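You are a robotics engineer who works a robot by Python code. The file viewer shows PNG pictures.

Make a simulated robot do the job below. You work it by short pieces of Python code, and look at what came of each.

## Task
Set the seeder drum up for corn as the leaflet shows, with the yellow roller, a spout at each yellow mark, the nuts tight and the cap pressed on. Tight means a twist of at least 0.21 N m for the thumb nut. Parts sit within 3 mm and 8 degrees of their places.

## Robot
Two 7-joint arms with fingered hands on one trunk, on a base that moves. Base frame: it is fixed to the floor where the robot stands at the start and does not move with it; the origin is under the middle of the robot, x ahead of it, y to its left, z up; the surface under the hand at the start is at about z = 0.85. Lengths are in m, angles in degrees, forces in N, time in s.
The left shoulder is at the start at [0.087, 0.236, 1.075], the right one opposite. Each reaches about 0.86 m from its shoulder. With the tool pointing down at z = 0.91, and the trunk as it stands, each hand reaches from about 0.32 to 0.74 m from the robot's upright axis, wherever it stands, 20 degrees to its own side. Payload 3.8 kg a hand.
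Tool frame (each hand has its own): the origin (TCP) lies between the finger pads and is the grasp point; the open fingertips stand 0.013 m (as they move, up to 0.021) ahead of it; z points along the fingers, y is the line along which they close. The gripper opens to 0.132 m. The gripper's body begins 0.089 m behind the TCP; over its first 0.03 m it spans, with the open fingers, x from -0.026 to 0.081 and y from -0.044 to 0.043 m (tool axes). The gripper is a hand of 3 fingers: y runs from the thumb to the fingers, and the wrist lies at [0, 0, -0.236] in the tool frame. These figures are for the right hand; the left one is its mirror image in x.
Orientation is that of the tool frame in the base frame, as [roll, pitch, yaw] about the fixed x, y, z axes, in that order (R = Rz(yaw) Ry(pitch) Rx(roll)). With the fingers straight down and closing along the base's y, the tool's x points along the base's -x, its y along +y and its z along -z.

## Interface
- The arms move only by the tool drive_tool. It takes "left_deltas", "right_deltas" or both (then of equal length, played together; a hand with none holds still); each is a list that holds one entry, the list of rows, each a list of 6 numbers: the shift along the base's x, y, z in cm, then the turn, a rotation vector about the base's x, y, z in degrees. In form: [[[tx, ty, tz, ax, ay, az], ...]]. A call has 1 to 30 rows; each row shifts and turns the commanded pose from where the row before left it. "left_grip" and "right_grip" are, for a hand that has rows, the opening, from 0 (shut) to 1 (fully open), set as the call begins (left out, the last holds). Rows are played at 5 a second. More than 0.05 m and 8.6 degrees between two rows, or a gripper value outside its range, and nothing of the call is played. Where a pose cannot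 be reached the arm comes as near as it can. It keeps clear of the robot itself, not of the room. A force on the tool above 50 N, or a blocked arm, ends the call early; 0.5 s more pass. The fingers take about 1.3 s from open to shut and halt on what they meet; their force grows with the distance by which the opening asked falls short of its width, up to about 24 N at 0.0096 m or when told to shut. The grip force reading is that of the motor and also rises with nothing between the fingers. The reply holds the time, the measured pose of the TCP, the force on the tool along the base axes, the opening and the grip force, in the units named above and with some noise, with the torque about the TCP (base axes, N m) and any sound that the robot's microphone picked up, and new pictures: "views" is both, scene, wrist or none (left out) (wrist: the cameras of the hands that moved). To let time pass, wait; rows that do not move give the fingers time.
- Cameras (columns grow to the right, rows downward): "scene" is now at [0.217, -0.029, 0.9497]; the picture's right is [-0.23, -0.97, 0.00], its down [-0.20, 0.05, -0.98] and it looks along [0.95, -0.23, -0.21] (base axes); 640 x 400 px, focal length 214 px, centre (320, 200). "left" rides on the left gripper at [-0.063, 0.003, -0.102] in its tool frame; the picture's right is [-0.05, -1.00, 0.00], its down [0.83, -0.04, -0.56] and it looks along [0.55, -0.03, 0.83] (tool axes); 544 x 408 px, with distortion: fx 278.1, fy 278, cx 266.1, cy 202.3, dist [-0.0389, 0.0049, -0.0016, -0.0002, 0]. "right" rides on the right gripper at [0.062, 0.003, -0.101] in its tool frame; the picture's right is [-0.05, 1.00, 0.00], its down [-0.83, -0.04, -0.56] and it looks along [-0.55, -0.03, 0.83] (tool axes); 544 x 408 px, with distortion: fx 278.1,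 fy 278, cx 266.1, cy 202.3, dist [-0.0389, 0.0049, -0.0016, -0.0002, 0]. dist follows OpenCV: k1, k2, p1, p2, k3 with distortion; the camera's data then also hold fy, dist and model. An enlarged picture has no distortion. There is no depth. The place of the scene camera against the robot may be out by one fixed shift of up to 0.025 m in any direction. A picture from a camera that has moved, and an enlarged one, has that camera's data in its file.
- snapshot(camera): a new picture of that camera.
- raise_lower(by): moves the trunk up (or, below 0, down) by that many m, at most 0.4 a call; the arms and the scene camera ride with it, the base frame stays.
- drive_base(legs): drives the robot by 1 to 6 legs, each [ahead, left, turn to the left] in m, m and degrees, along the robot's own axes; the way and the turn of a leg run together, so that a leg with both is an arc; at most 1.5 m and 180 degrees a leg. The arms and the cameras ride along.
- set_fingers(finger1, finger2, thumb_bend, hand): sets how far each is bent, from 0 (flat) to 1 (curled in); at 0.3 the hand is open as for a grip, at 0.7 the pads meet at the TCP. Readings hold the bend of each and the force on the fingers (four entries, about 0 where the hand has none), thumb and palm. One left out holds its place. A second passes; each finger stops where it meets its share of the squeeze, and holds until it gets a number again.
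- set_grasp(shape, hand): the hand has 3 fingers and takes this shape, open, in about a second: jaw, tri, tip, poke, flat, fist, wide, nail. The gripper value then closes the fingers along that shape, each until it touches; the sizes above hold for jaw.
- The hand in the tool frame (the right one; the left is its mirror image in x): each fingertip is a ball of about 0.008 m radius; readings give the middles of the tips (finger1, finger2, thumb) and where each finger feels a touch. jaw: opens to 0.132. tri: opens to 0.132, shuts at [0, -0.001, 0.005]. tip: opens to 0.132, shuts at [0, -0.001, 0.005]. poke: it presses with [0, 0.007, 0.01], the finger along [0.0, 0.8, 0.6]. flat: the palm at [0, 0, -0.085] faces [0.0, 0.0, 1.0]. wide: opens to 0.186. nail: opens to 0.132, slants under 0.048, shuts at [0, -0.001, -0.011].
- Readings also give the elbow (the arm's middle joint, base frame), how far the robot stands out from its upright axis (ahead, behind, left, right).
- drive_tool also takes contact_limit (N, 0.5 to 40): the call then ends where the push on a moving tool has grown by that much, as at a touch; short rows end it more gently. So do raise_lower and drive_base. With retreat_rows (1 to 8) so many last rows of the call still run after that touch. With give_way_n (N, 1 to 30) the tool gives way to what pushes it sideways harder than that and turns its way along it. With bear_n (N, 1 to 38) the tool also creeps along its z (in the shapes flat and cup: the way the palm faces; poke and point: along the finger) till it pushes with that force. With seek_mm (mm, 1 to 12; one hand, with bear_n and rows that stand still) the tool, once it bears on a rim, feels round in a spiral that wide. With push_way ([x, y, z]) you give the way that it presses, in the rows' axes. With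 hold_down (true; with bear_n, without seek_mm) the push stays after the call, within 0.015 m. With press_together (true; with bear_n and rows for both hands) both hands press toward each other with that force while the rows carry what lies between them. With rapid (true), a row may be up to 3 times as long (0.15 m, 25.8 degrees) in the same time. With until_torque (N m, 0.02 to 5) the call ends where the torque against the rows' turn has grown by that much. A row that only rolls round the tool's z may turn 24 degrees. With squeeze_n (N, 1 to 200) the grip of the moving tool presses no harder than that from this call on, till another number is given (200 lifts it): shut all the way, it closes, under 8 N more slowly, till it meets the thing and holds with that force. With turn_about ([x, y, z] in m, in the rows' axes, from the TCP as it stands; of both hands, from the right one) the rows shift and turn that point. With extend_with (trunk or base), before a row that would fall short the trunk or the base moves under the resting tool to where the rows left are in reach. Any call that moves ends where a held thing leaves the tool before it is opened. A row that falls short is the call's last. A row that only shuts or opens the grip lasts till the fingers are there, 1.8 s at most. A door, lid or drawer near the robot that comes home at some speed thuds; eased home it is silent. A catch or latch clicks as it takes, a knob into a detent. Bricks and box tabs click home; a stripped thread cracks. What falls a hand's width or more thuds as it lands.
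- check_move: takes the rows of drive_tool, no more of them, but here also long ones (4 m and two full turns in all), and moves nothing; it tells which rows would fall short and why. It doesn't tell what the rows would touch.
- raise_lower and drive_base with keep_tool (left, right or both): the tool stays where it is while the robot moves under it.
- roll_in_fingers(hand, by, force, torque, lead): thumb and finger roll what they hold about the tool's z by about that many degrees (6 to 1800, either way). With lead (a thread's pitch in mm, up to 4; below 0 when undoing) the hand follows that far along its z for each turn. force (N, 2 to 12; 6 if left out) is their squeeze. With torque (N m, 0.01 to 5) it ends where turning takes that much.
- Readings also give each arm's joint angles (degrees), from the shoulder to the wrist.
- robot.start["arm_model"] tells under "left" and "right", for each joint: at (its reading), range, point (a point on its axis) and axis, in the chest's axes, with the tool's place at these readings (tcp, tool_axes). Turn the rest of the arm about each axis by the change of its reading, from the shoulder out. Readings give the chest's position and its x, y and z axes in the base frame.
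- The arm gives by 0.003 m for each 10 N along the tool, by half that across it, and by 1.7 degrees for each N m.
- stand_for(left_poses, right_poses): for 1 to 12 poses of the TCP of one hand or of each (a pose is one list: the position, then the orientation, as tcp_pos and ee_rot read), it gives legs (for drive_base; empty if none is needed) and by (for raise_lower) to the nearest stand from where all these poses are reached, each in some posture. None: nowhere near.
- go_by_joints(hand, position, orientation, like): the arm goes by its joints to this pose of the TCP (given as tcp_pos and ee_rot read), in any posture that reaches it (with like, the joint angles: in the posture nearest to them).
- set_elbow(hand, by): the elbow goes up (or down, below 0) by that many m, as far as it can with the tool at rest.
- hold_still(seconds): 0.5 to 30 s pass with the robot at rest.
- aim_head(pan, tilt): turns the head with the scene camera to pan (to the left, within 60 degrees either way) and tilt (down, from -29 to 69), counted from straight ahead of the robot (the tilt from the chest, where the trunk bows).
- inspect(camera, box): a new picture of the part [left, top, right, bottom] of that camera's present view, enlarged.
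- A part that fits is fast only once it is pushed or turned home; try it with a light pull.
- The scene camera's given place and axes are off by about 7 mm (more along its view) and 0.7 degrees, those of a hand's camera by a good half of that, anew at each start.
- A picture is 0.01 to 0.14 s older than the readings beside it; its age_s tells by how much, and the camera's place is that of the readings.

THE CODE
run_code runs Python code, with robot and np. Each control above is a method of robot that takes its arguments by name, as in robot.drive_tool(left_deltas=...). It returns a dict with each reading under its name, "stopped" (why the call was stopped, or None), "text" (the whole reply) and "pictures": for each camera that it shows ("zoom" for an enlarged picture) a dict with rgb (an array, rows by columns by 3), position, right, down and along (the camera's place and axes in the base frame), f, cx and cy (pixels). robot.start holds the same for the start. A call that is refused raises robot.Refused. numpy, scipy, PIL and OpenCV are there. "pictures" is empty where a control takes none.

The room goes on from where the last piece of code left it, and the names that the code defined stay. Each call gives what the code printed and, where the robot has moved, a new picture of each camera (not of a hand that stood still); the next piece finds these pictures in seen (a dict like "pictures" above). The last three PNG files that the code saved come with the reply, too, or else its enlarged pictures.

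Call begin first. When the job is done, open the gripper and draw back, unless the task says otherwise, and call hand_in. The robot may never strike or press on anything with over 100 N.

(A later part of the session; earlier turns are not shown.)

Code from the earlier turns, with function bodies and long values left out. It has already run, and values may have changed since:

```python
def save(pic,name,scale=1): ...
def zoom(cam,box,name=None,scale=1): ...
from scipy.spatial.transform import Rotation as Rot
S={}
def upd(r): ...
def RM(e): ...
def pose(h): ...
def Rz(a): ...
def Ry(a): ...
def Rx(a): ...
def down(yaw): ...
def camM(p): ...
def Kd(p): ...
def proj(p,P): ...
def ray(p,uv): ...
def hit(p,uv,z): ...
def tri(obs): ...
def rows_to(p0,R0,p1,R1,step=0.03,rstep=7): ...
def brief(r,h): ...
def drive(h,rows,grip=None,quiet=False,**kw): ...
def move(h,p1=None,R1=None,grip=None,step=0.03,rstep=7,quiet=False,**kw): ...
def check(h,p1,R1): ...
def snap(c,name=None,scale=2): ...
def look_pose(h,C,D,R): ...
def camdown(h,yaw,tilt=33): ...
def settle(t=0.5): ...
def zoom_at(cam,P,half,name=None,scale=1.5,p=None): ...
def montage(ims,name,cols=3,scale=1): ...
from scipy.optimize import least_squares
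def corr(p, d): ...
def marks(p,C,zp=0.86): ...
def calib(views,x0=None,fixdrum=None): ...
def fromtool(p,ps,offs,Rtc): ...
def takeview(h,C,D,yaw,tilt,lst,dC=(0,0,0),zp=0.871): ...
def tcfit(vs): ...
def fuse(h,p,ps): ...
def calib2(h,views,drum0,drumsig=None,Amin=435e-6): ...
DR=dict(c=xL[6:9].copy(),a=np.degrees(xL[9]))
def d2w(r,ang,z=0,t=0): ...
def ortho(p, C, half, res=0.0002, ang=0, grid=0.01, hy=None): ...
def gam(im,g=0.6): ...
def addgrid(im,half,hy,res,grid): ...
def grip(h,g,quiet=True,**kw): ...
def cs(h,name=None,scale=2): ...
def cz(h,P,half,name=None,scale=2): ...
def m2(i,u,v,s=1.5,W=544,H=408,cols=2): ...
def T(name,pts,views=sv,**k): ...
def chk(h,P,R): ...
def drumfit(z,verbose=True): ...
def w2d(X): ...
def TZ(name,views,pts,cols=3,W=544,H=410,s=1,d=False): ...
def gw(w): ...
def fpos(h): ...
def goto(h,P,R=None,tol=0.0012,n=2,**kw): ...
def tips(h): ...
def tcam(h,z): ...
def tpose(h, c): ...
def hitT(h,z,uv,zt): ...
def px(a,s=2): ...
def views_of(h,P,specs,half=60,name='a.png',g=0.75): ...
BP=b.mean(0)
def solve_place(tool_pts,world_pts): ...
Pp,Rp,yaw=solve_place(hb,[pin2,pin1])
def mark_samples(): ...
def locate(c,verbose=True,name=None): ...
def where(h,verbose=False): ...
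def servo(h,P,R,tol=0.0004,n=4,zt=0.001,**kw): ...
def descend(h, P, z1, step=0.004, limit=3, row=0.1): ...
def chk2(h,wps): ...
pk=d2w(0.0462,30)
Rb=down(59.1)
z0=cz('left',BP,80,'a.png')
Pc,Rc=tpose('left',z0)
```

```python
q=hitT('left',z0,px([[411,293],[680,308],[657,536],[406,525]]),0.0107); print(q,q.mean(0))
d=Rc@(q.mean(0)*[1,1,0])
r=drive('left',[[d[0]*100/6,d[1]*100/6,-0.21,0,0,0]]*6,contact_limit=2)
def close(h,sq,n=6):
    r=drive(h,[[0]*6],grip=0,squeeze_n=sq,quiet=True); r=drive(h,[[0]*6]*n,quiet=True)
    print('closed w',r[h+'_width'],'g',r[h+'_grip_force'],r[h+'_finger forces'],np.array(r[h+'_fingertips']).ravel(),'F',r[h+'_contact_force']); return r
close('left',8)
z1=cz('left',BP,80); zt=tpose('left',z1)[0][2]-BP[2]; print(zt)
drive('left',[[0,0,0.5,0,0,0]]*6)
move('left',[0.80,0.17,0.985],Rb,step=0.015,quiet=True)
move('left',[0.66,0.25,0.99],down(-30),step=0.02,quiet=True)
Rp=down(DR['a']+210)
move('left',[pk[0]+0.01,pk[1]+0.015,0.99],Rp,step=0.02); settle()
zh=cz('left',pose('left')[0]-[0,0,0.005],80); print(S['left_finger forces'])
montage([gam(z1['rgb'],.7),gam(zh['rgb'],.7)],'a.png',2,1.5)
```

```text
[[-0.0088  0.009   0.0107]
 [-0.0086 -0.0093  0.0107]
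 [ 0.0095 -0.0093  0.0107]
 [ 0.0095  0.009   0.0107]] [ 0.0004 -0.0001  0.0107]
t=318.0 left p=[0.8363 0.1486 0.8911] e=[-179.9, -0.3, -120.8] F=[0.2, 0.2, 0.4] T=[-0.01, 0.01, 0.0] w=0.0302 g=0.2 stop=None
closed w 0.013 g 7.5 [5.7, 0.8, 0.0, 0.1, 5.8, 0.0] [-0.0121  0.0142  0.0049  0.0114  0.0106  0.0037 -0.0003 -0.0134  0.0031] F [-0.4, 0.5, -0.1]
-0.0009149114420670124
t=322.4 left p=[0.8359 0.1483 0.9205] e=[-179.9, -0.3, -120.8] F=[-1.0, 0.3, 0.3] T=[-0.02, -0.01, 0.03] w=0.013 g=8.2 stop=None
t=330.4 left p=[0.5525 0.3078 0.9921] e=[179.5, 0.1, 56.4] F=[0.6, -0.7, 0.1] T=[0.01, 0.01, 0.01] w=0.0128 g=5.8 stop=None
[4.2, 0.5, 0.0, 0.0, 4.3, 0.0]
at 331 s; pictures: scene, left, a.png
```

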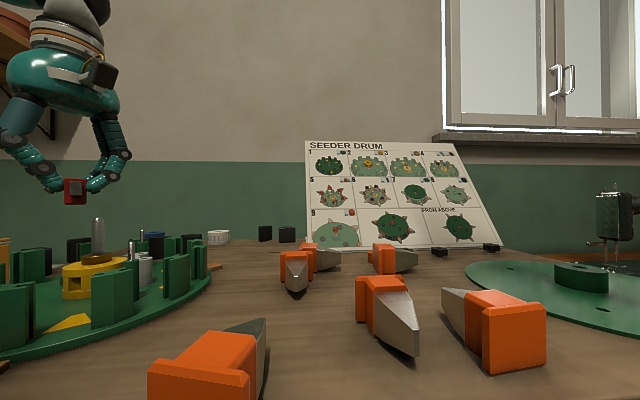

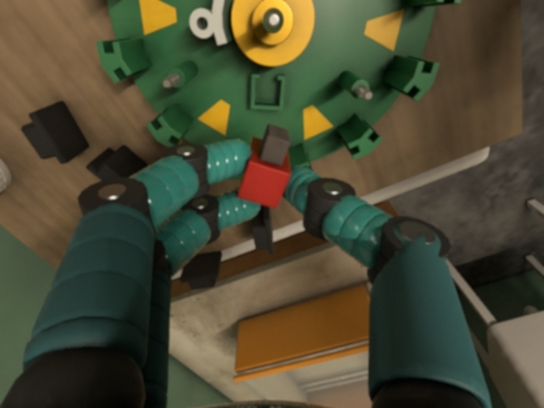

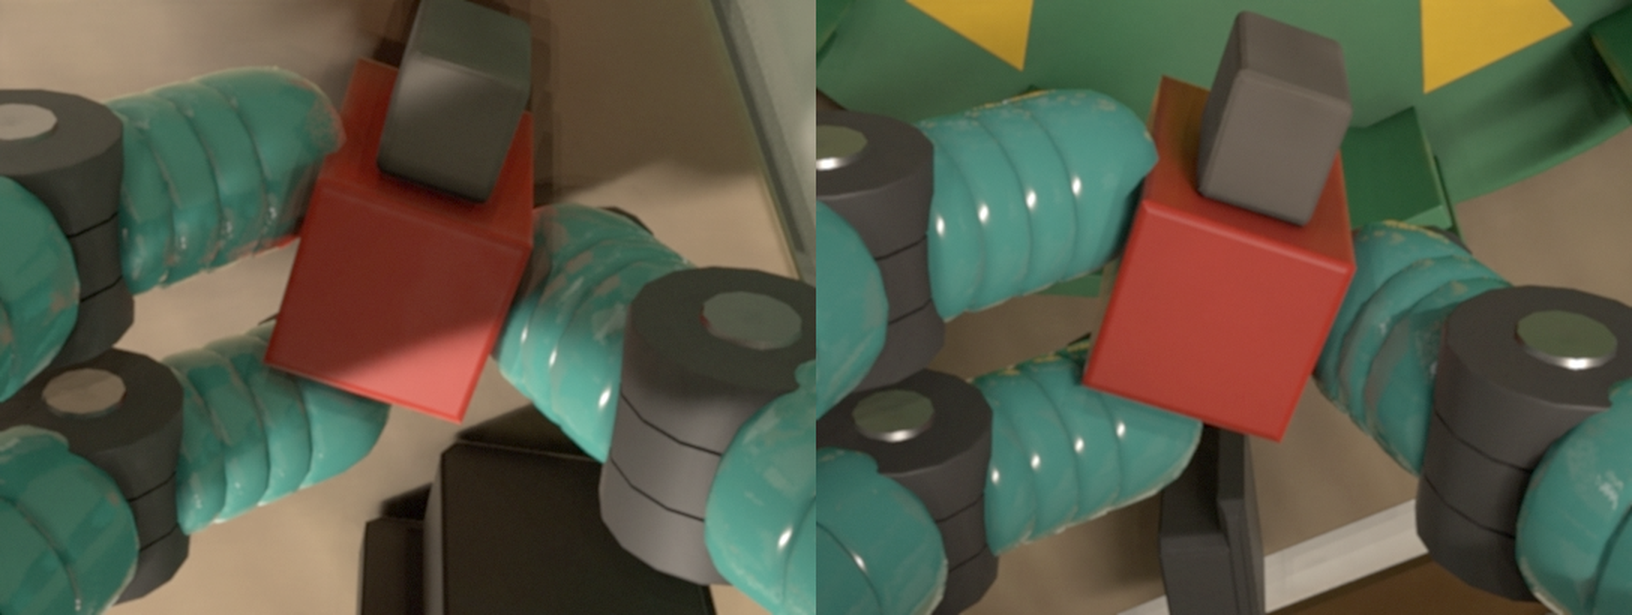

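```python
def pnp(h,z,model,uv,x0,sig=None):
    t=tcam(h,z); model=np.array(model,float)
    if sig is None: sig=[1,1,0.001,1,1,1]
    def f(x):
        Q=model@Rot.from_rotvec(x[3:]).as_matrix().T+x[:3]
        return np.r_[((proj(t,Q)-uv)/0.7).ravel(),(x-x0)/sig]
    s=least_squares(f,x0,x_scale=0.01); print('pnp pos',s.x[:3],'rot',np.degrees(s.x[3:]).round(2),'res',(s.fun[:-6]*0.7).round(1))
    return s.x[:3],Rot.from_rotvec(s.x[3:]).as_matrix()
a=0.00915
mod=[[-a,a,0],[-a,-a,0],[a,-a,0],[a,a,0],[-a,a,0.0286]]
uv=px([[1142-816,200],[1356-816,267],[1280-816,443],[1083-816,383],[1163-816,75]],1.5)
to,Ro=pnp('left',zh,mod,uv,np.r_[0,0,zt,0,0,0.24])
```

```text
pnp pos [-0.002   0.0012 -0.0035] rot [ 1.09 -0.06 15.52] res [ 0.3  0.2 -0.   0.3  0.3 -1.3 -0.8  0.2  0.2  0.4]
at 331 s; pictures: none, as the robot has not moved
```

```python
def tool_for(to,Ro,Pw,Rw): 
    R=Rw@Ro.T; return Pw-R@to,R
pk=d2w(0.0462,30,-0.0003)
tb=to+Ro@np.array([0,0,0.0286])
Pp,Rp=tool_for(tb,Ro,pk,down(DR['a']+210)); print(Pp,Rot.from_matrix(Rp).as_euler('xyz',degrees=True))
print(chk('left',Pp+[0,0,0.04],Rp),chk('left',Pp,Rp))
out=Rz(DR['a']+30)[:,0]
move('left',Pp+[0,0,0.08]+out*0.004,Rp,step=0.015,quiet=True)
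move('left',Pp+[0,0,0.035]+out*0.003,Rp,step=0.01,contact_limit=2)
p,Rn=where('left',True); print(p-Pp)
zz=cz('left',p-[0,0,0.03],100,'a.png')
```

```text
[0.5438 0.2955 0.896 ] [178.9191   0.0852  72.0833]
every row is in reach every row is in reach
t=334.0 left p=[0.5433 0.2974 0.9305] e=[178.9, 0.2, 71.9] F=[-0.2, 0.5, -0.4] T=[-0.02, 0.0, 0.02] w=0.0128 g=4.6 stop=None
locate n 119 shift [-0.0005 -0.0005  0.0009] rot [-0.01  0.03 -0.05] bias 0.00016 res 0.069 mm
[-0.0018  0.0024  0.0351]
at 335 s; pictures: scene, left, a.png
```

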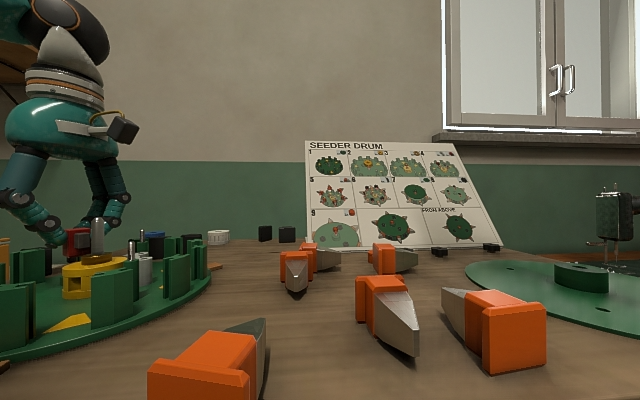

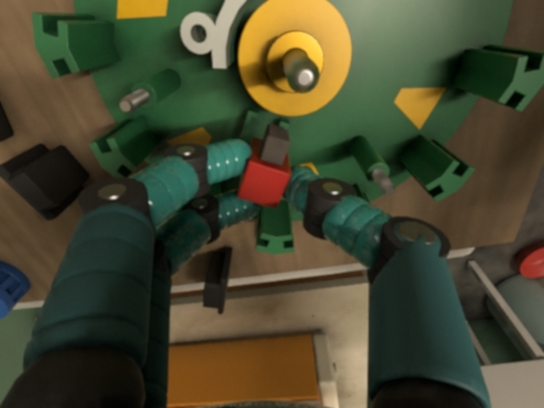

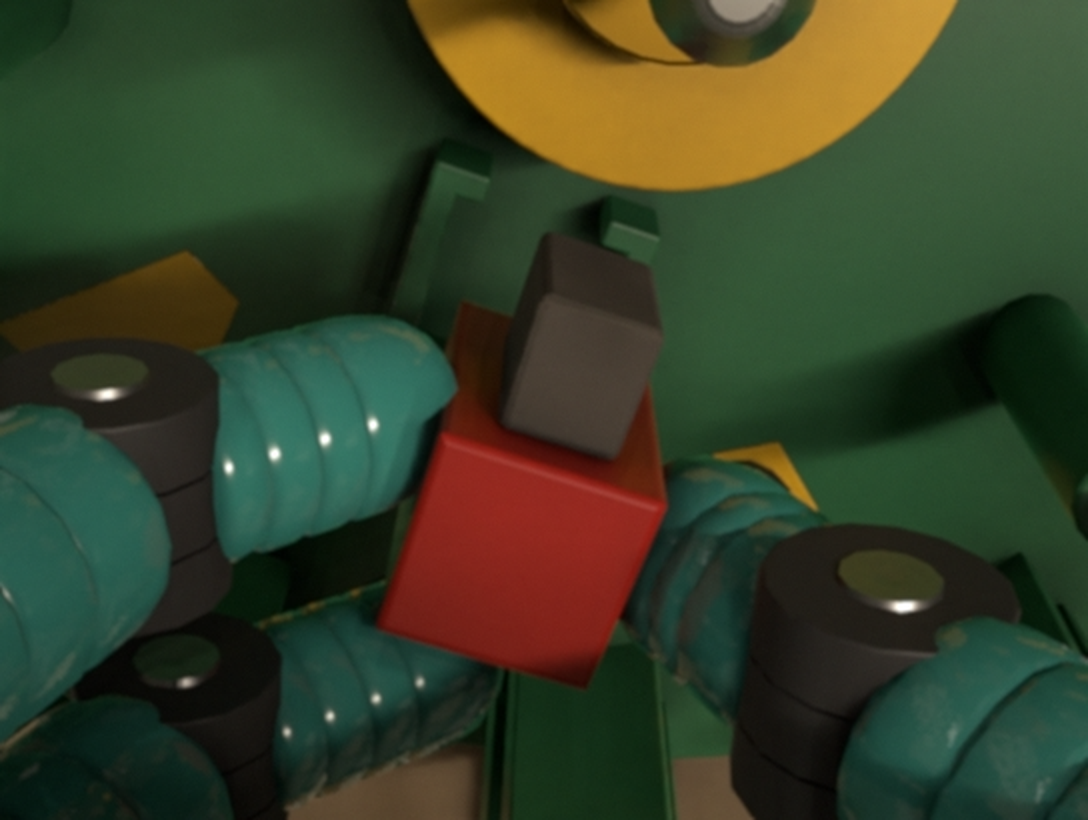

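```python
def czl(h,P,half,name=None,scale=2):
    c=locate(cs(h),False); z=zoom_at(h,P,half,name,scale,p=c); z=dict(z)
    for k in('position','right','down','along'): z[k]=c[k]
    return z
zz=czl('left',p-[0,0,0.03],100); 
for uv in [(435,158),(492,178),(607,222),(660,236)]:
    X=hit(zz,px(uv),DR['c'][2]+0.007); print(Rz(-DR['a']-30)@(X-DR['c']))
zs=zoom_at('scene',[0.535,0.28,0.92],45,'b.png',2)
p,Rn=tpose('left',zz)
for m_ in [[-a,a,0],[-a,-a,0],[-a,a,0.0286],[-a,-a,0.0286],[a,-a,0],[a,-a,0.0286]]: print(m_,proj(zs,p+Rn@(to+Ro@np.array(m_)))*2)
print(proj(zs,[*DR['c'][:2],0.949])*2)
```

```text
[ 0.0352 -0.0128  0.007 ]
[ 0.0352 -0.0065  0.007 ]
[0.0356 0.0066 0.007 ]
[0.0352 0.0126 0.007 ]
[-0.00915, 0.00915, 0] [[713.4255 189.2928]]
[-0.00915, -0.00915, 0] [[366.28   228.9947]]
[-0.00915, 0.00915, 0.0286] [[713.746  540.1744]]
[-0.00915, -0.00915, 0.0286] [[366.7186 605.426 ]]
[0.00915, -0.00915, 0] [[274.1203 209.8317]]
[0.00915, -0.00915, 0.0286] [[274.5693 574.1805]]
[[818.7463  48.0184]]
at 335 s; pictures: b.png
```

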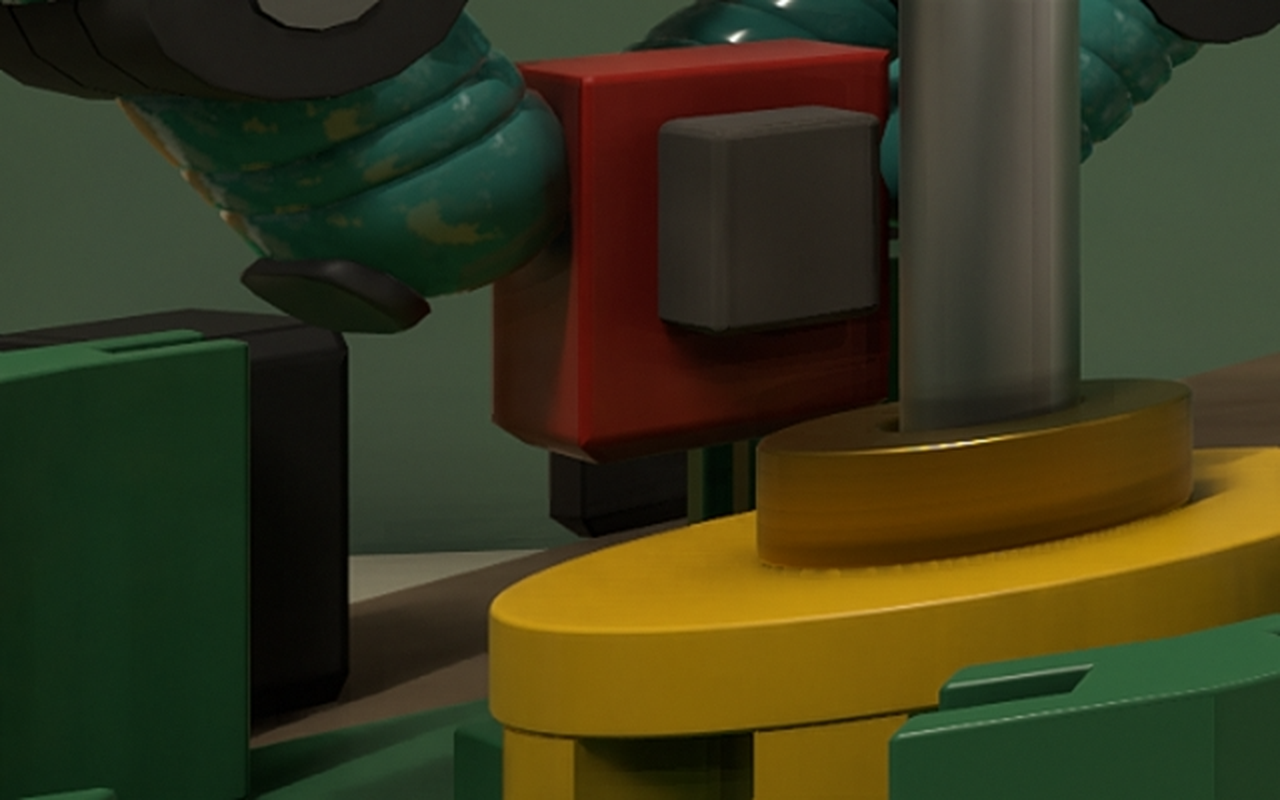

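```python
Pp,Rp=tool_for(tb,Ro,d2w(0.0468,30,-0.0003),down(DR['a']+210))
descend('left',Pp+out*0.002,Pp[2]+0.012,step=0.006,limit=2,row=0.15)
servo('left',Pp+[0,0,0.011],Rp,contact_limit=2)
descend('left',Pp,Pp[2]-0.002,step=0.003,limit=2)
print(Pp)
zs=zoom_at('scene',[0.545,0.28,0.91],45); zz=cz('left',pose('left')[0]-[0,0,0.01],90); montage([zz,zs],'a.png',2,1.3)
```

```text
z 0.9312 err mm [ 3.2 -0.2] F [-0.3, 0.2, -0.1] [3.9, 0.7, 0.0, 0.1, 4.3, 0.1]
  z 0.925 err mm [-1.2  1.4] F [-0.5, 0.0, -0.1] [4.2, 0.7, 0.0, 0.1, 4.5, 0.0]
  z 0.9192 err mm [-0.4 -0.1] F [-0.4, -0.3, -0.6] [4.3, 0.7, 0.0, 0.0, 4.5, 0.0]
  z 0.9125 err mm [-0.5 -0.1] F [0.8, 0.2, -0.2] [4.3, 0.7, 0.0, 0.0, 4.5, 0.0]
  z 0.9096 err mm [-0.7  0. ] F [0.2, -0.1, 0.3] [4.3, 0.7, 0.1, 0.0, 4.5, 0.1]
  z 0.9078 err mm [-0.2  0.1] F [0.0, -0.4, 0.0] [4.3, 0.7, 0.1, 0.1, 4.6, 0.0]
  err mm [-1.2 -1.6 -0.8] deg [0.04 0.18 0.1 ] F [1.2, 0.0, -0.1]
  err mm [ 0.5 -0.1  0.3] deg [-0.03  0.16  0.11] F [0.2, 1.1, 1.4]
  err mm [ 0.5 -0.1  0.3] deg [-0.03  0.15  0.11] F [0.9, -0.5, 1.7]
  err mm [-0.3 -0.1  0.1] deg [0.05 0.19 0.1 ] F [-0.4, -0.7, 0.4]
  z 0.907 err mm [-0.3 -0.1] F [-0.3, 0.4, 0.7] [5.1, 0.8, 0.1, 0.0, 5.6, 0.1]
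  z 0.9042 err mm [-0.4  0.7] F [-1.3, 1.1, 0.6] [5.1, 0.8, 0.0, 0.0, 6.5, 0.1]
  z 0.9005 err mm [-0.2 -0.2] F [-0.2, -1.1, 0.5] [5.6, 0.9, 0.1, 0.1, 5.8, 0.0]
  z 0.8987 err mm [-0.5 -0.2] F [-1.7, 0.3, 0.7] [5.3, 0.8, 0.1, 0.1, 6.7, 0.1]
t=351.9 left p=[0.5443 0.2951 0.8975] e=[178.8, 0.1, 72.0] F=[-0.6, 0.9, 0.6] T=[0.0, 0.01, 0.03] w=0.0114 g=8.3 stop=stopped in row 3 (left hand): the force on the tool changed by as much as was asked; the commanded pose now lies on the row's line, as far along as the tool got
  stop at [0.5443 0.296  0.8978] err [-0.2 -0. ] F [-0.4, 0.9, 0.5]
[0.5441 0.296  0.896 ]
at 352 s; pictures: scene, left, a.png
```

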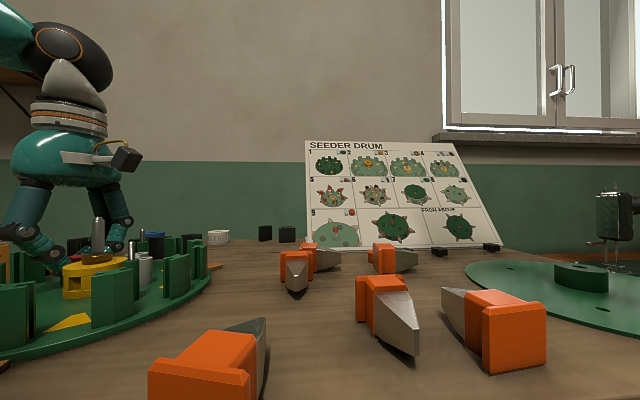

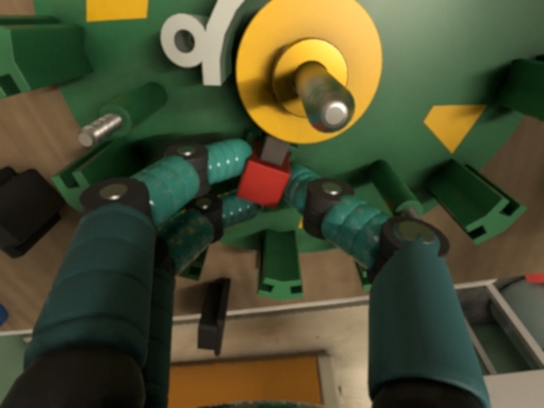

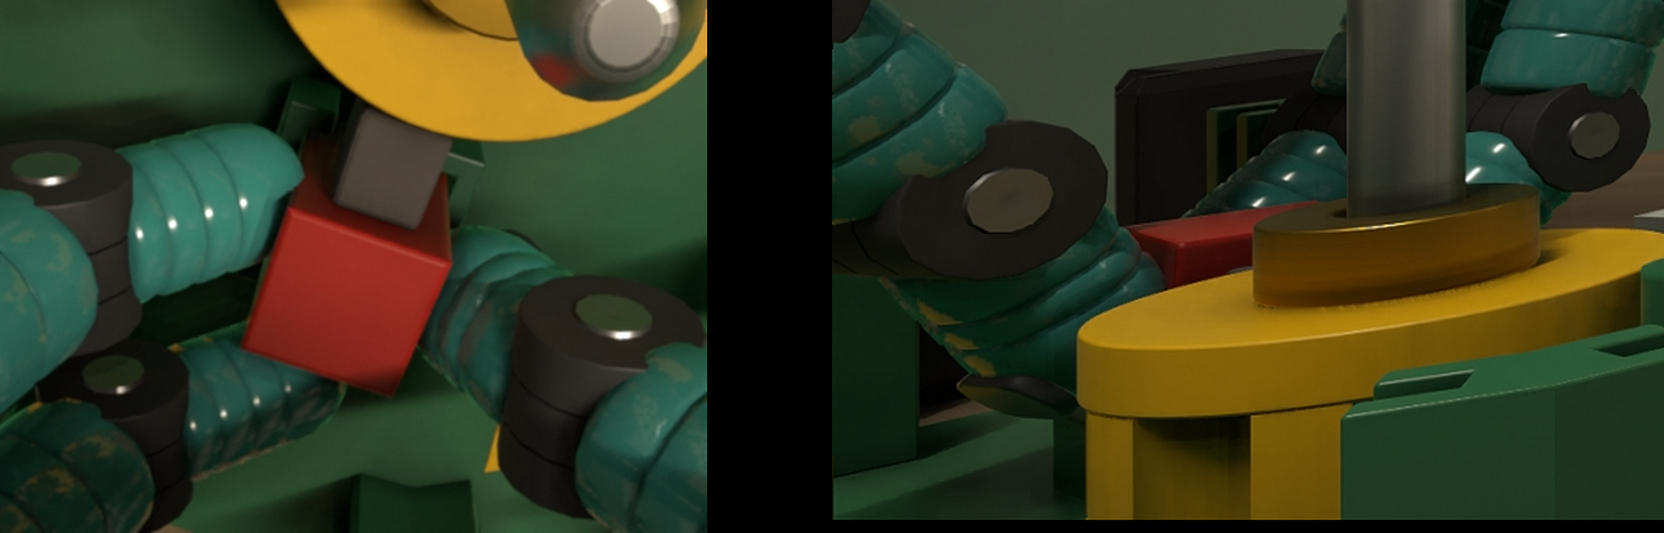

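```python
r=drive('left',[[0,0,-0.08,0,0,0]]*5,contact_limit=3.5); print(where('left')[0])
grip('left',gw(0.024)); drive('left',[[0]*6]*2,quiet=True)
drive('left',[[0,0,0.5,0,0,0]]*4,contact_limit=4); drive('left',[[0,0,1.5,0,0,0]]*5)
grip('left',1.0)
move('left',[0.58,0.27,1.0],down(-40),quiet=True)
move('left',[0.57,0.26,1.0],camdown('left',0,15),quiet=True); settle()
zz=czl('left',d2w(0,0,0.03),90,'a.png')
```

```text
t=354.2 left p=[0.5438 0.2961 0.8968] e=[178.7, 0.2, 72.1] F=[0.1, -0.1, 1.7] T=[-0.03, 0.03, -0.01] w=0.0118 g=7.8 stop=stopped in row 5 (left hand): the force on the tool changed by as much as was asked; the commanded pose now lies on the row's line, as far along as the tool got
[0.5438 0.2964 0.8972]
t=357.7 left p=[0.5439 0.2956 0.916 ] e=[178.7, 0.2, 72.0] F=[-0.1, 0.6, -0.6] T=[0.02, 0.03, -0.02] w=0.0237 g=0.1 stop=None
t=359.2 left p=[0.5444 0.2952 0.9919] e=[178.7, 0.3, 71.9] F=[-0.6, -0.6, 0.0] T=[-0.01, -0.01, -0.01] w=0.0237 g=0.0 stop=None
at 365 s; pictures: scene, left, a.png
```

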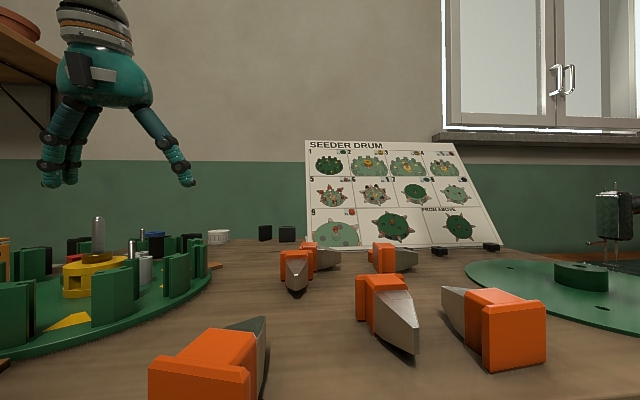

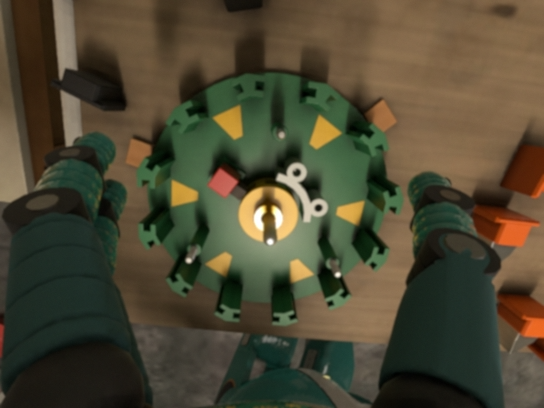

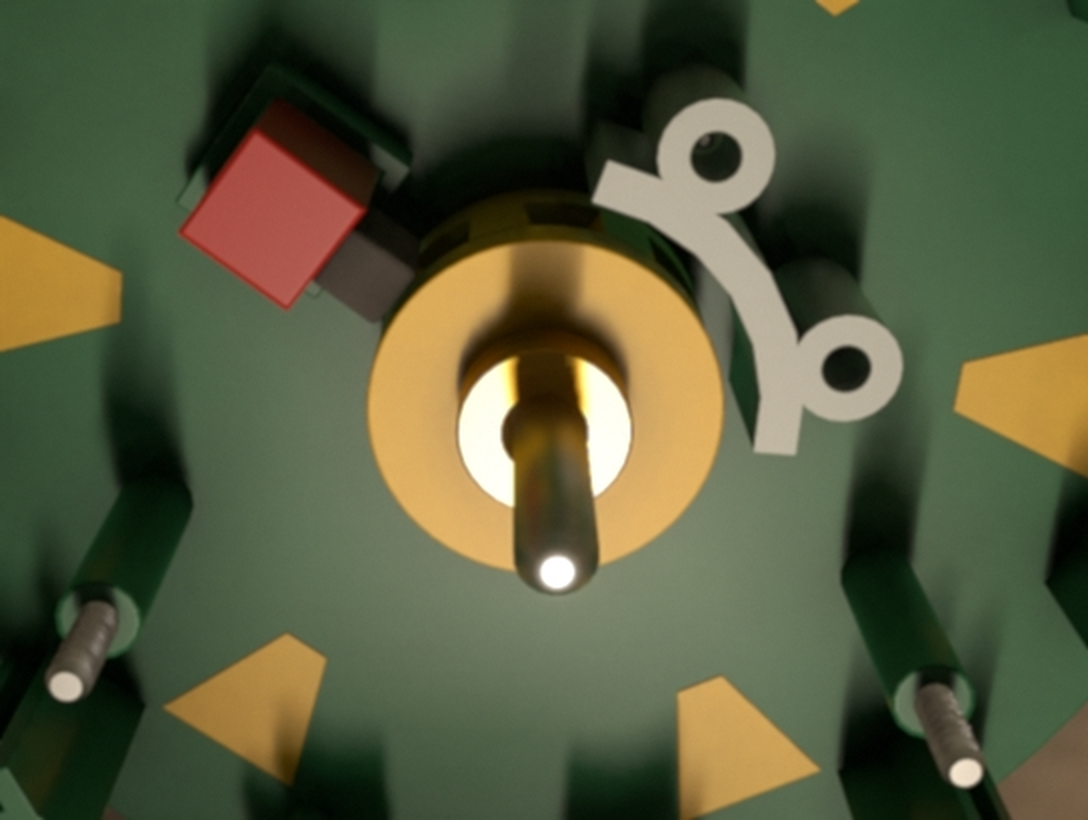

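```python
def base_to(x,y,hd,turn_first=False):
    X,Y,H=S['robot x, y, heading']
    if turn_first:
        r=upd(robot.drive_base(legs=[[0,0,float(hd-H)]],contact_limit=12)); X,Y,H=S['robot x, y, heading']
    d=Rz(-H)@np.array([x-X,y-Y,0]); legs=[[float(d[0]),float(d[1]),0]]
    if not turn_first and abs(hd-H)>1: legs.append([0,0,float(hd-H)])
    r=upd(robot.drive_base(legs=legs,contact_limit=12)); print(r['stopped'],r['robot x, y, heading'],r['left_tcp_pos'],r['right_tcp_pos']); return r
move('left',[0.56,0.26,1.05],down(0),quiet=True)
print(chk('right',[0.17,-0.33,1.08],down(-34)))
move('right',[0.17,-0.33,1.08],down(-34))
base_to(0.02,0.0,-8)
robot.aim_head(pan=20,tilt=10)
```

```text
every row is in reach
t=368.3 right p=[ 0.1717 -0.328   1.0803] e=[179.8, 0.0, 145.7] F=[0.8, 0.4, -1.7] T=[0.01, 0.04, 0.02] w=0.1318 g=0.0 stop=None
None [0.0192, -0.0002, -7.8] [0.4086, 0.3415, 1.0506] [0.3192, -0.354, 1.0797]
at 376 s; pictures: scene, right, left
```

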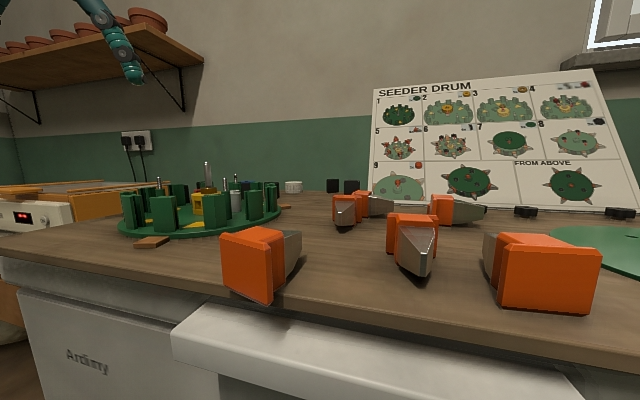

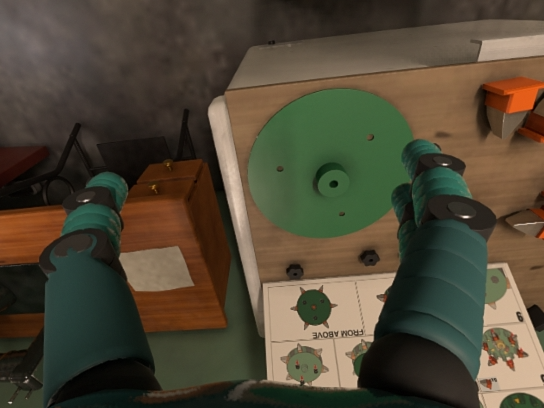

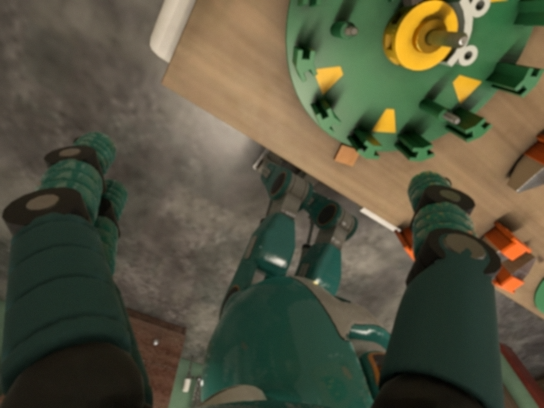

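```python
zoom('scene',[540,80,620,130],'b.png',1.5)
move('left',[0.48,0.12,1.03],camdown('left',0,15),quiet=True)
pv=[]
for P,yaw,tilt in [((0.50,0.03,1.0),0,20),((0.52,-0.04,1.0),0,20),((0.47,0.04,1.0),60,15)]:
    R=camdown('left',yaw,tilt); print(chk('left',P,R)); move('left',P,R); settle(); pv.append(cs('left'))
montage(pv,'a.png',2,1.5)
```

```text
every row is in reach
t=379.7 left p=[0.5002 0.0306 1.0046] e=[179.8, 20.0, 179.9] F=[0.3, 0.7, -0.4] T=[-0.03, -0.02, 0.02] w=0.1321 g=0.0 stop=None
every row is in reach
t=381.3 left p=[ 0.5201 -0.0396  0.9982] e=[179.9, 20.0, 179.8] F=[0.4, -0.1, 1.3] T=[-0.03, 0.03, -0.03] w=0.1321 g=0.3 stop=None
every row is in reach
t=383.9 left p=[0.4681 0.0388 1.    ] e=[-179.7, 15.2, -119.9] F=[0.2, -0.1, 0.2] T=[0.02, -0.01, 0.01] w=0.1321 g=0.1 stop=None
at 384 s; pictures: scene, left, b.png, a.png
```

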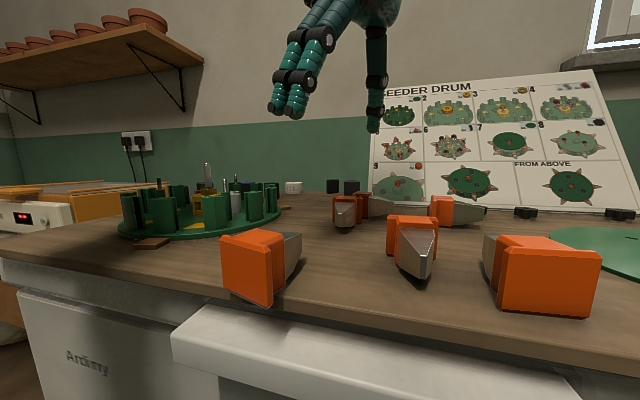

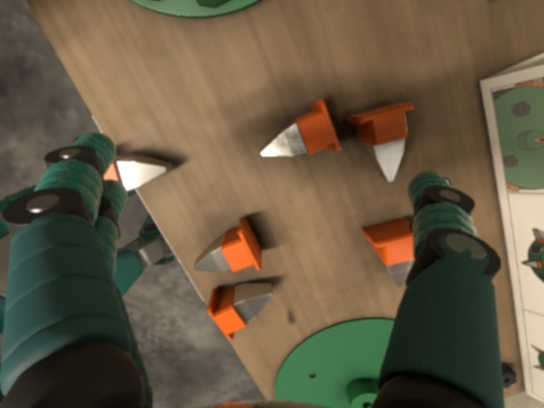

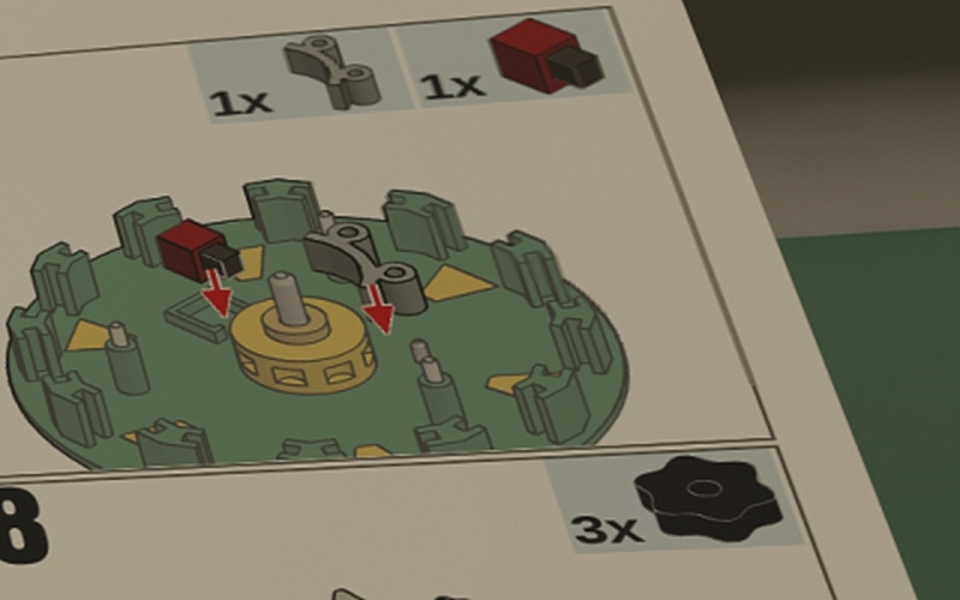

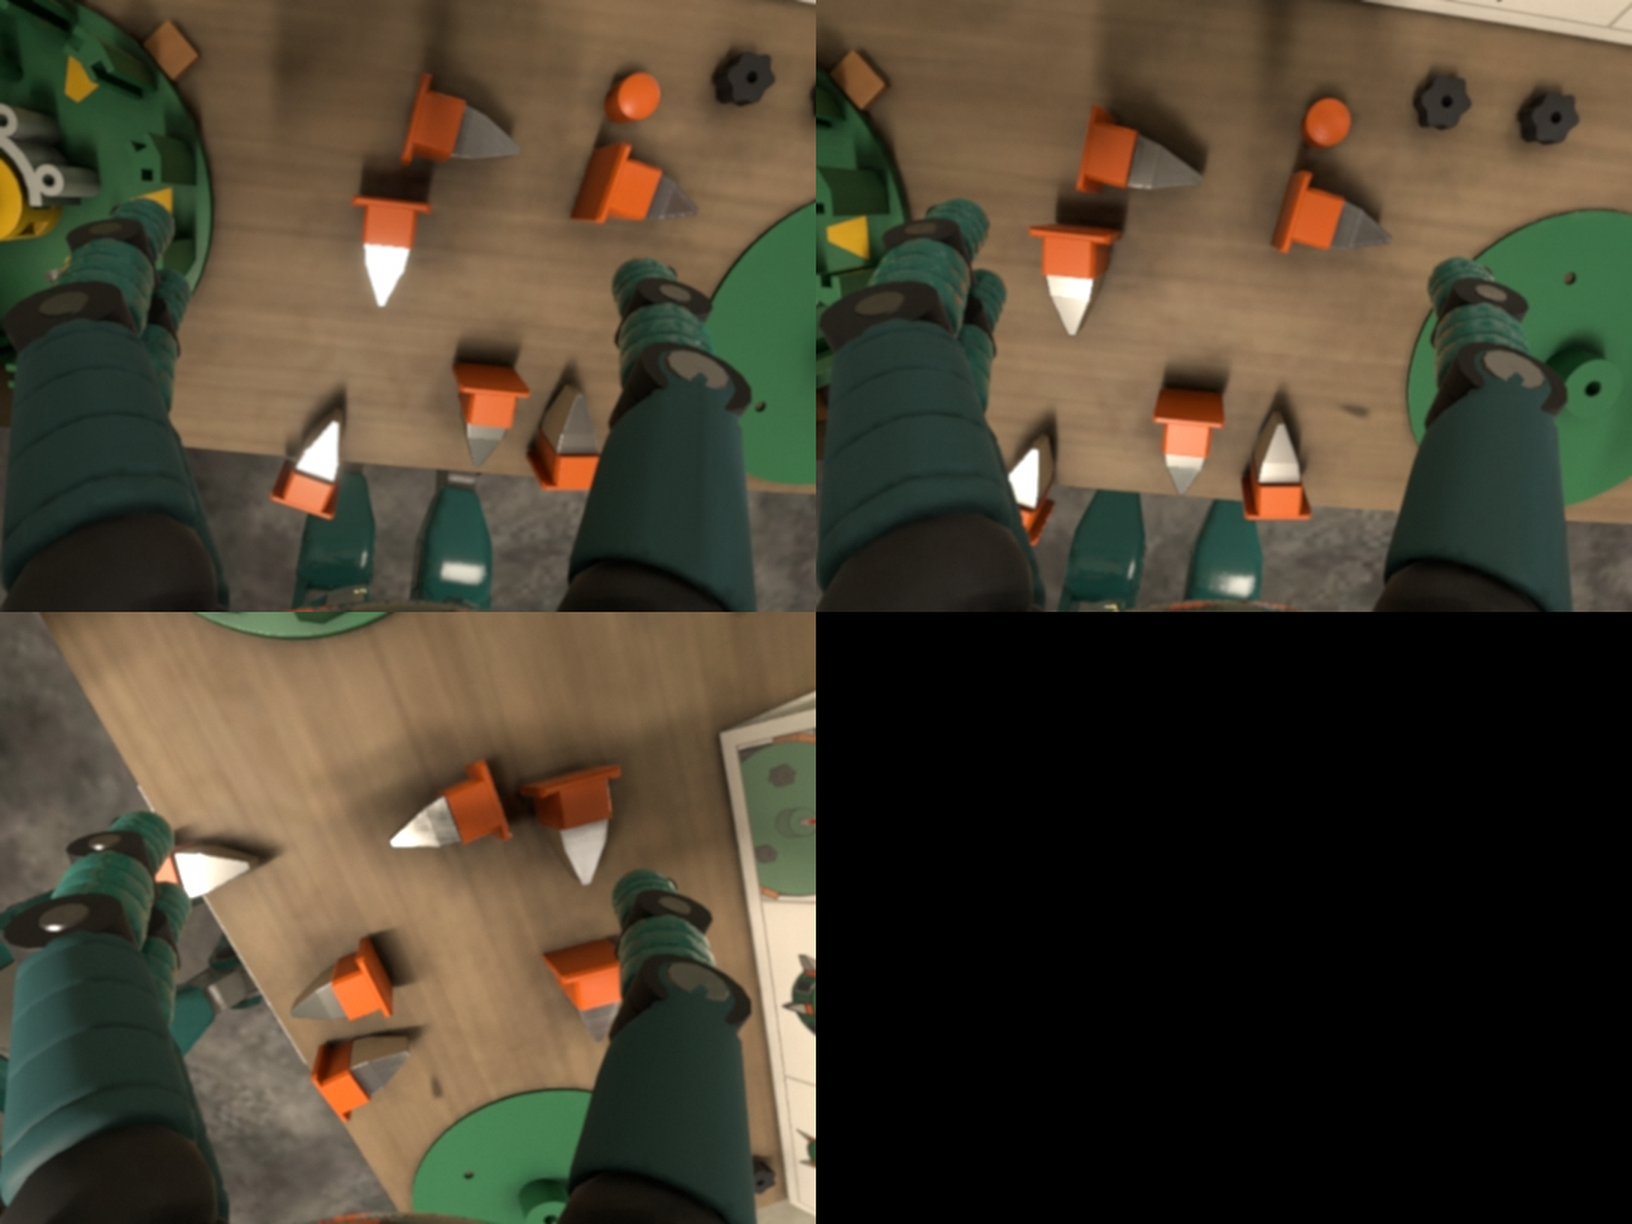

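```python
zt_=0.9005
SPT={}
for n,i,f1,f2,tip in [('a',0,(272,497),(333,518),(337,421)),('b',1,(1154,420),(1223,423),(1182,492)),('c',1,(1245,517),(1310,517),(1280,425)),('d',0,(355,202),(430,207),(382,304)),('e',0,(428,75),(405,163),(518,150)),('f',1,(1305,172),(1283,252),(1390,238))]:
    A,B=hit(pv[i],[m2(i,*f1),m2(i,*f2)],zt_); Tp=hit(pv[i],m2(i,*tip),0.893); c_=(A+B)/2; d=B-A; nrm=np.array([-d[1],d[0],0]); nrm*=np.sign(nrm@(Tp-c_))
    SPT[n]=(c_,np.degrees(np.arctan2(nrm[1],nrm[0]))); print(n,c_,round(SPT[n][1],1),np.linalg.norm(d).round(4),np.linalg.norm((Tp-c_)[:2]).round(4))
c_,an=SPT['d']; Pd=c_+Rz(an)[:,0]*0.025-[0,0,0.005]
dv=views_of('left',Pd,[(0,33,0.2),(0,0,0.2),(90,0,0.2),(170,0,0.2)],half=80,name=None)
montage([o['rgb'] for o in dv],'a.png',2,1.5)
zoom('scene',[370,190,490,290],'b.png',1.5)
```

```text
a [0.3335 0.0819 0.9005] -20.3 0.0409 0.0612
b [ 0.4187 -0.0313  0.9005] 179.4 0.0401 0.054
c [ 0.3539 -0.0891  0.9005] 1.2 0.041 0.0602
d [0.5222 0.0331 0.9005] 179.0 0.0395 0.0559
e [0.5646 0.023  0.9005] -102.4 0.0435 0.0565
f [ 0.5397 -0.0818  0.9005] -100.9 0.0417 0.0568
at 396 s; pictures: scene, left, a.png, b.png
```

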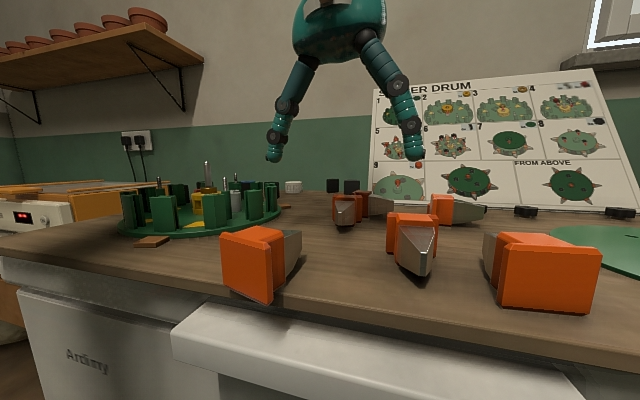

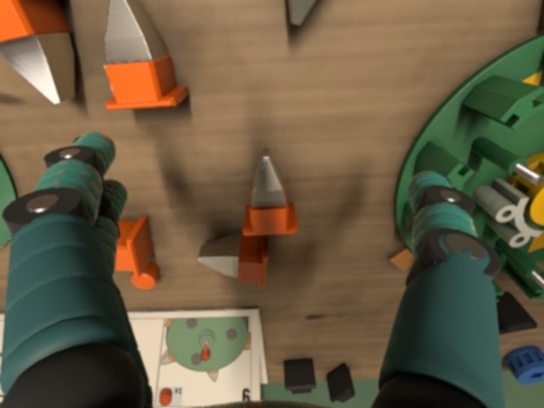

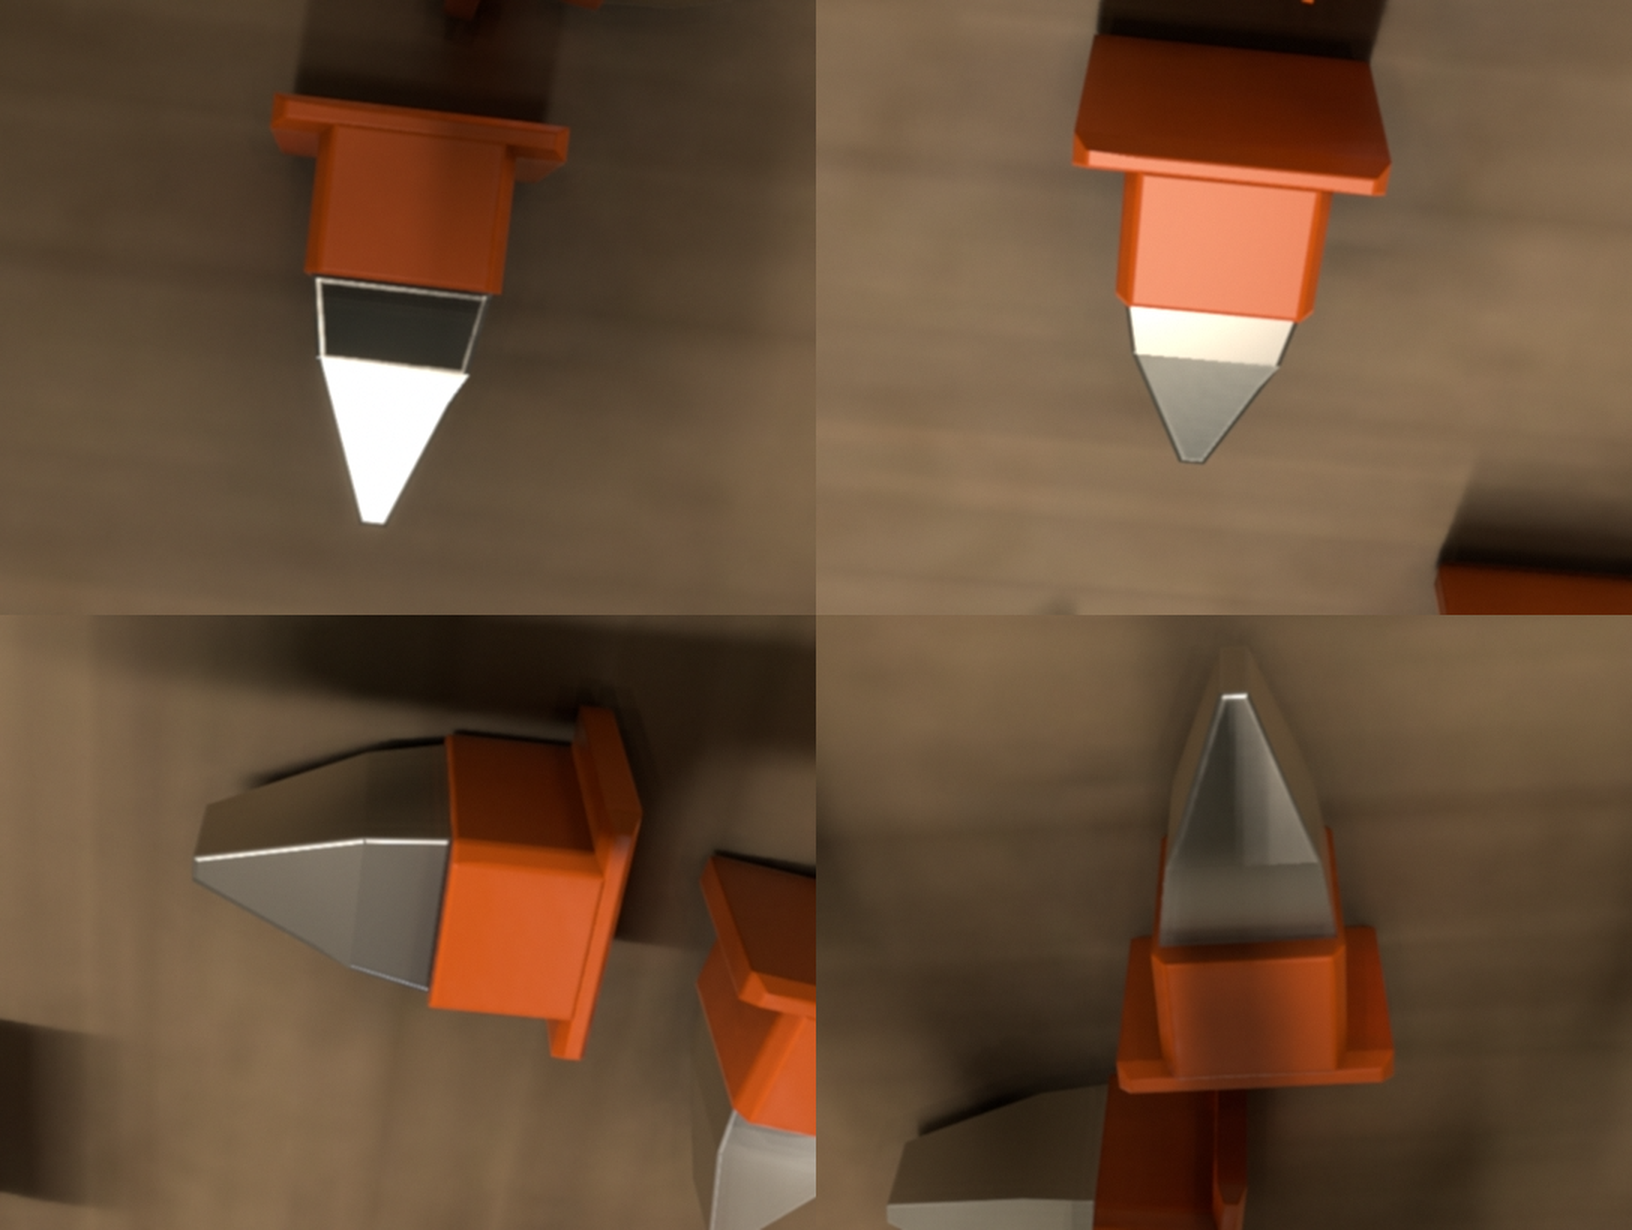

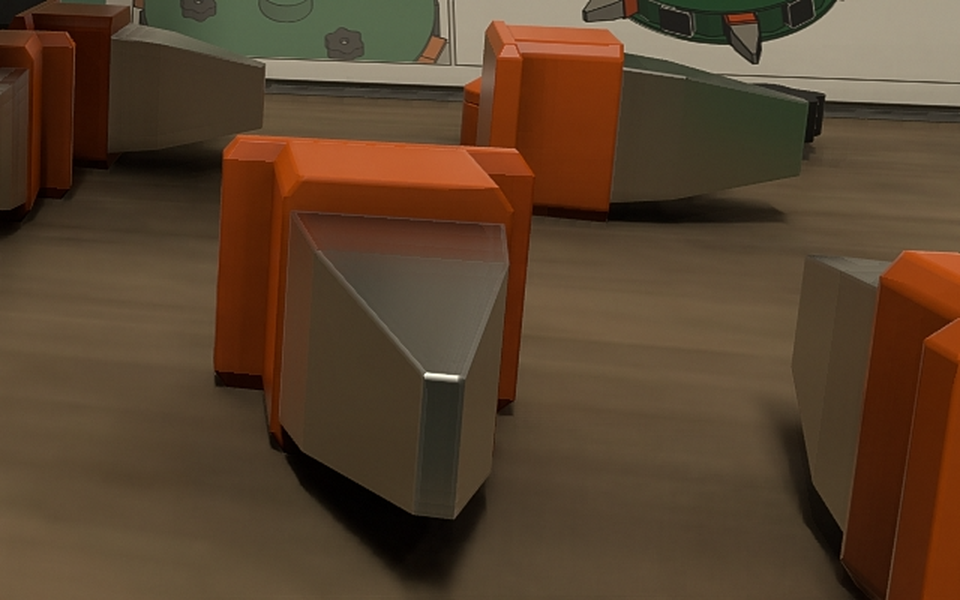

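```python
k=dict(cols=2,s=1.5)
A1=TZ('body top front L',dv,[(0,319,274),(1,1131,304),(2,456,864),(3,1329,961)],**k)
A2=TZ('body top front R',dv,[(0,486,292),(1,1297,321),(2,431,1003),(3,1168,966)],**k)
T1=TZ('tip top',dv,[(0,373,523),(1,1192,462),(2,194,868),(3,1235,695)],**k)
K1=TZ('kink L',dv,[(0,321,357),(1,1135,353),(2,365,841),(3,1316,862)],**k)
K2=TZ('kink R',dv,[(0,466,374),(1,1277,367),(2,351,965),(3,1167,868)],**k)
an=np.degrees(np.arctan2(*(A1-A2)[[1,0]]))+90; print(an,np.linalg.norm(A1-A2))
cc=(A1+A2)/2; save(ortho(dv[0],cc,0.04,0.0001,an,0.005,0.03),'a.png',1.3)
for X in (T1,K1,K2): print(Rz(-an)@(X-cc))
```

```text
body top front L [0.5018 0.0472 0.9022]  [-2.5 -3.6 -2.3 -1.  -5.8 -1.3 -5.3  2.2]
body top front R [0.5002 0.0241 0.9021]  [-3.7 -1.8 -2.4 -1.5 -4.2 -1.4 -6.7  3.1]
tip top [0.4653 0.0377 0.8904]  [-3.4 -0.7 -1.9 -1.4 -4.  -1.6 -7.2  3.7]
kink L [0.4895 0.0466 0.8958]  [-3.4 -1.  -1.1 -1.7 -5.1 -1.9 -5.8  3.8]
kink R [0.4882 0.0257 0.8957]  [-3.4 -0.9 -1.3 -2.4 -5.3 -1.4 -5.5  4.3]
176.09335132494118 0.023161930380193433
[ 0.0358  0.0003 -0.0117]
[ 0.0122 -0.0102 -0.0064]
[ 0.0121  0.0108 -0.0064]
at 396 s; pictures: a.png
```

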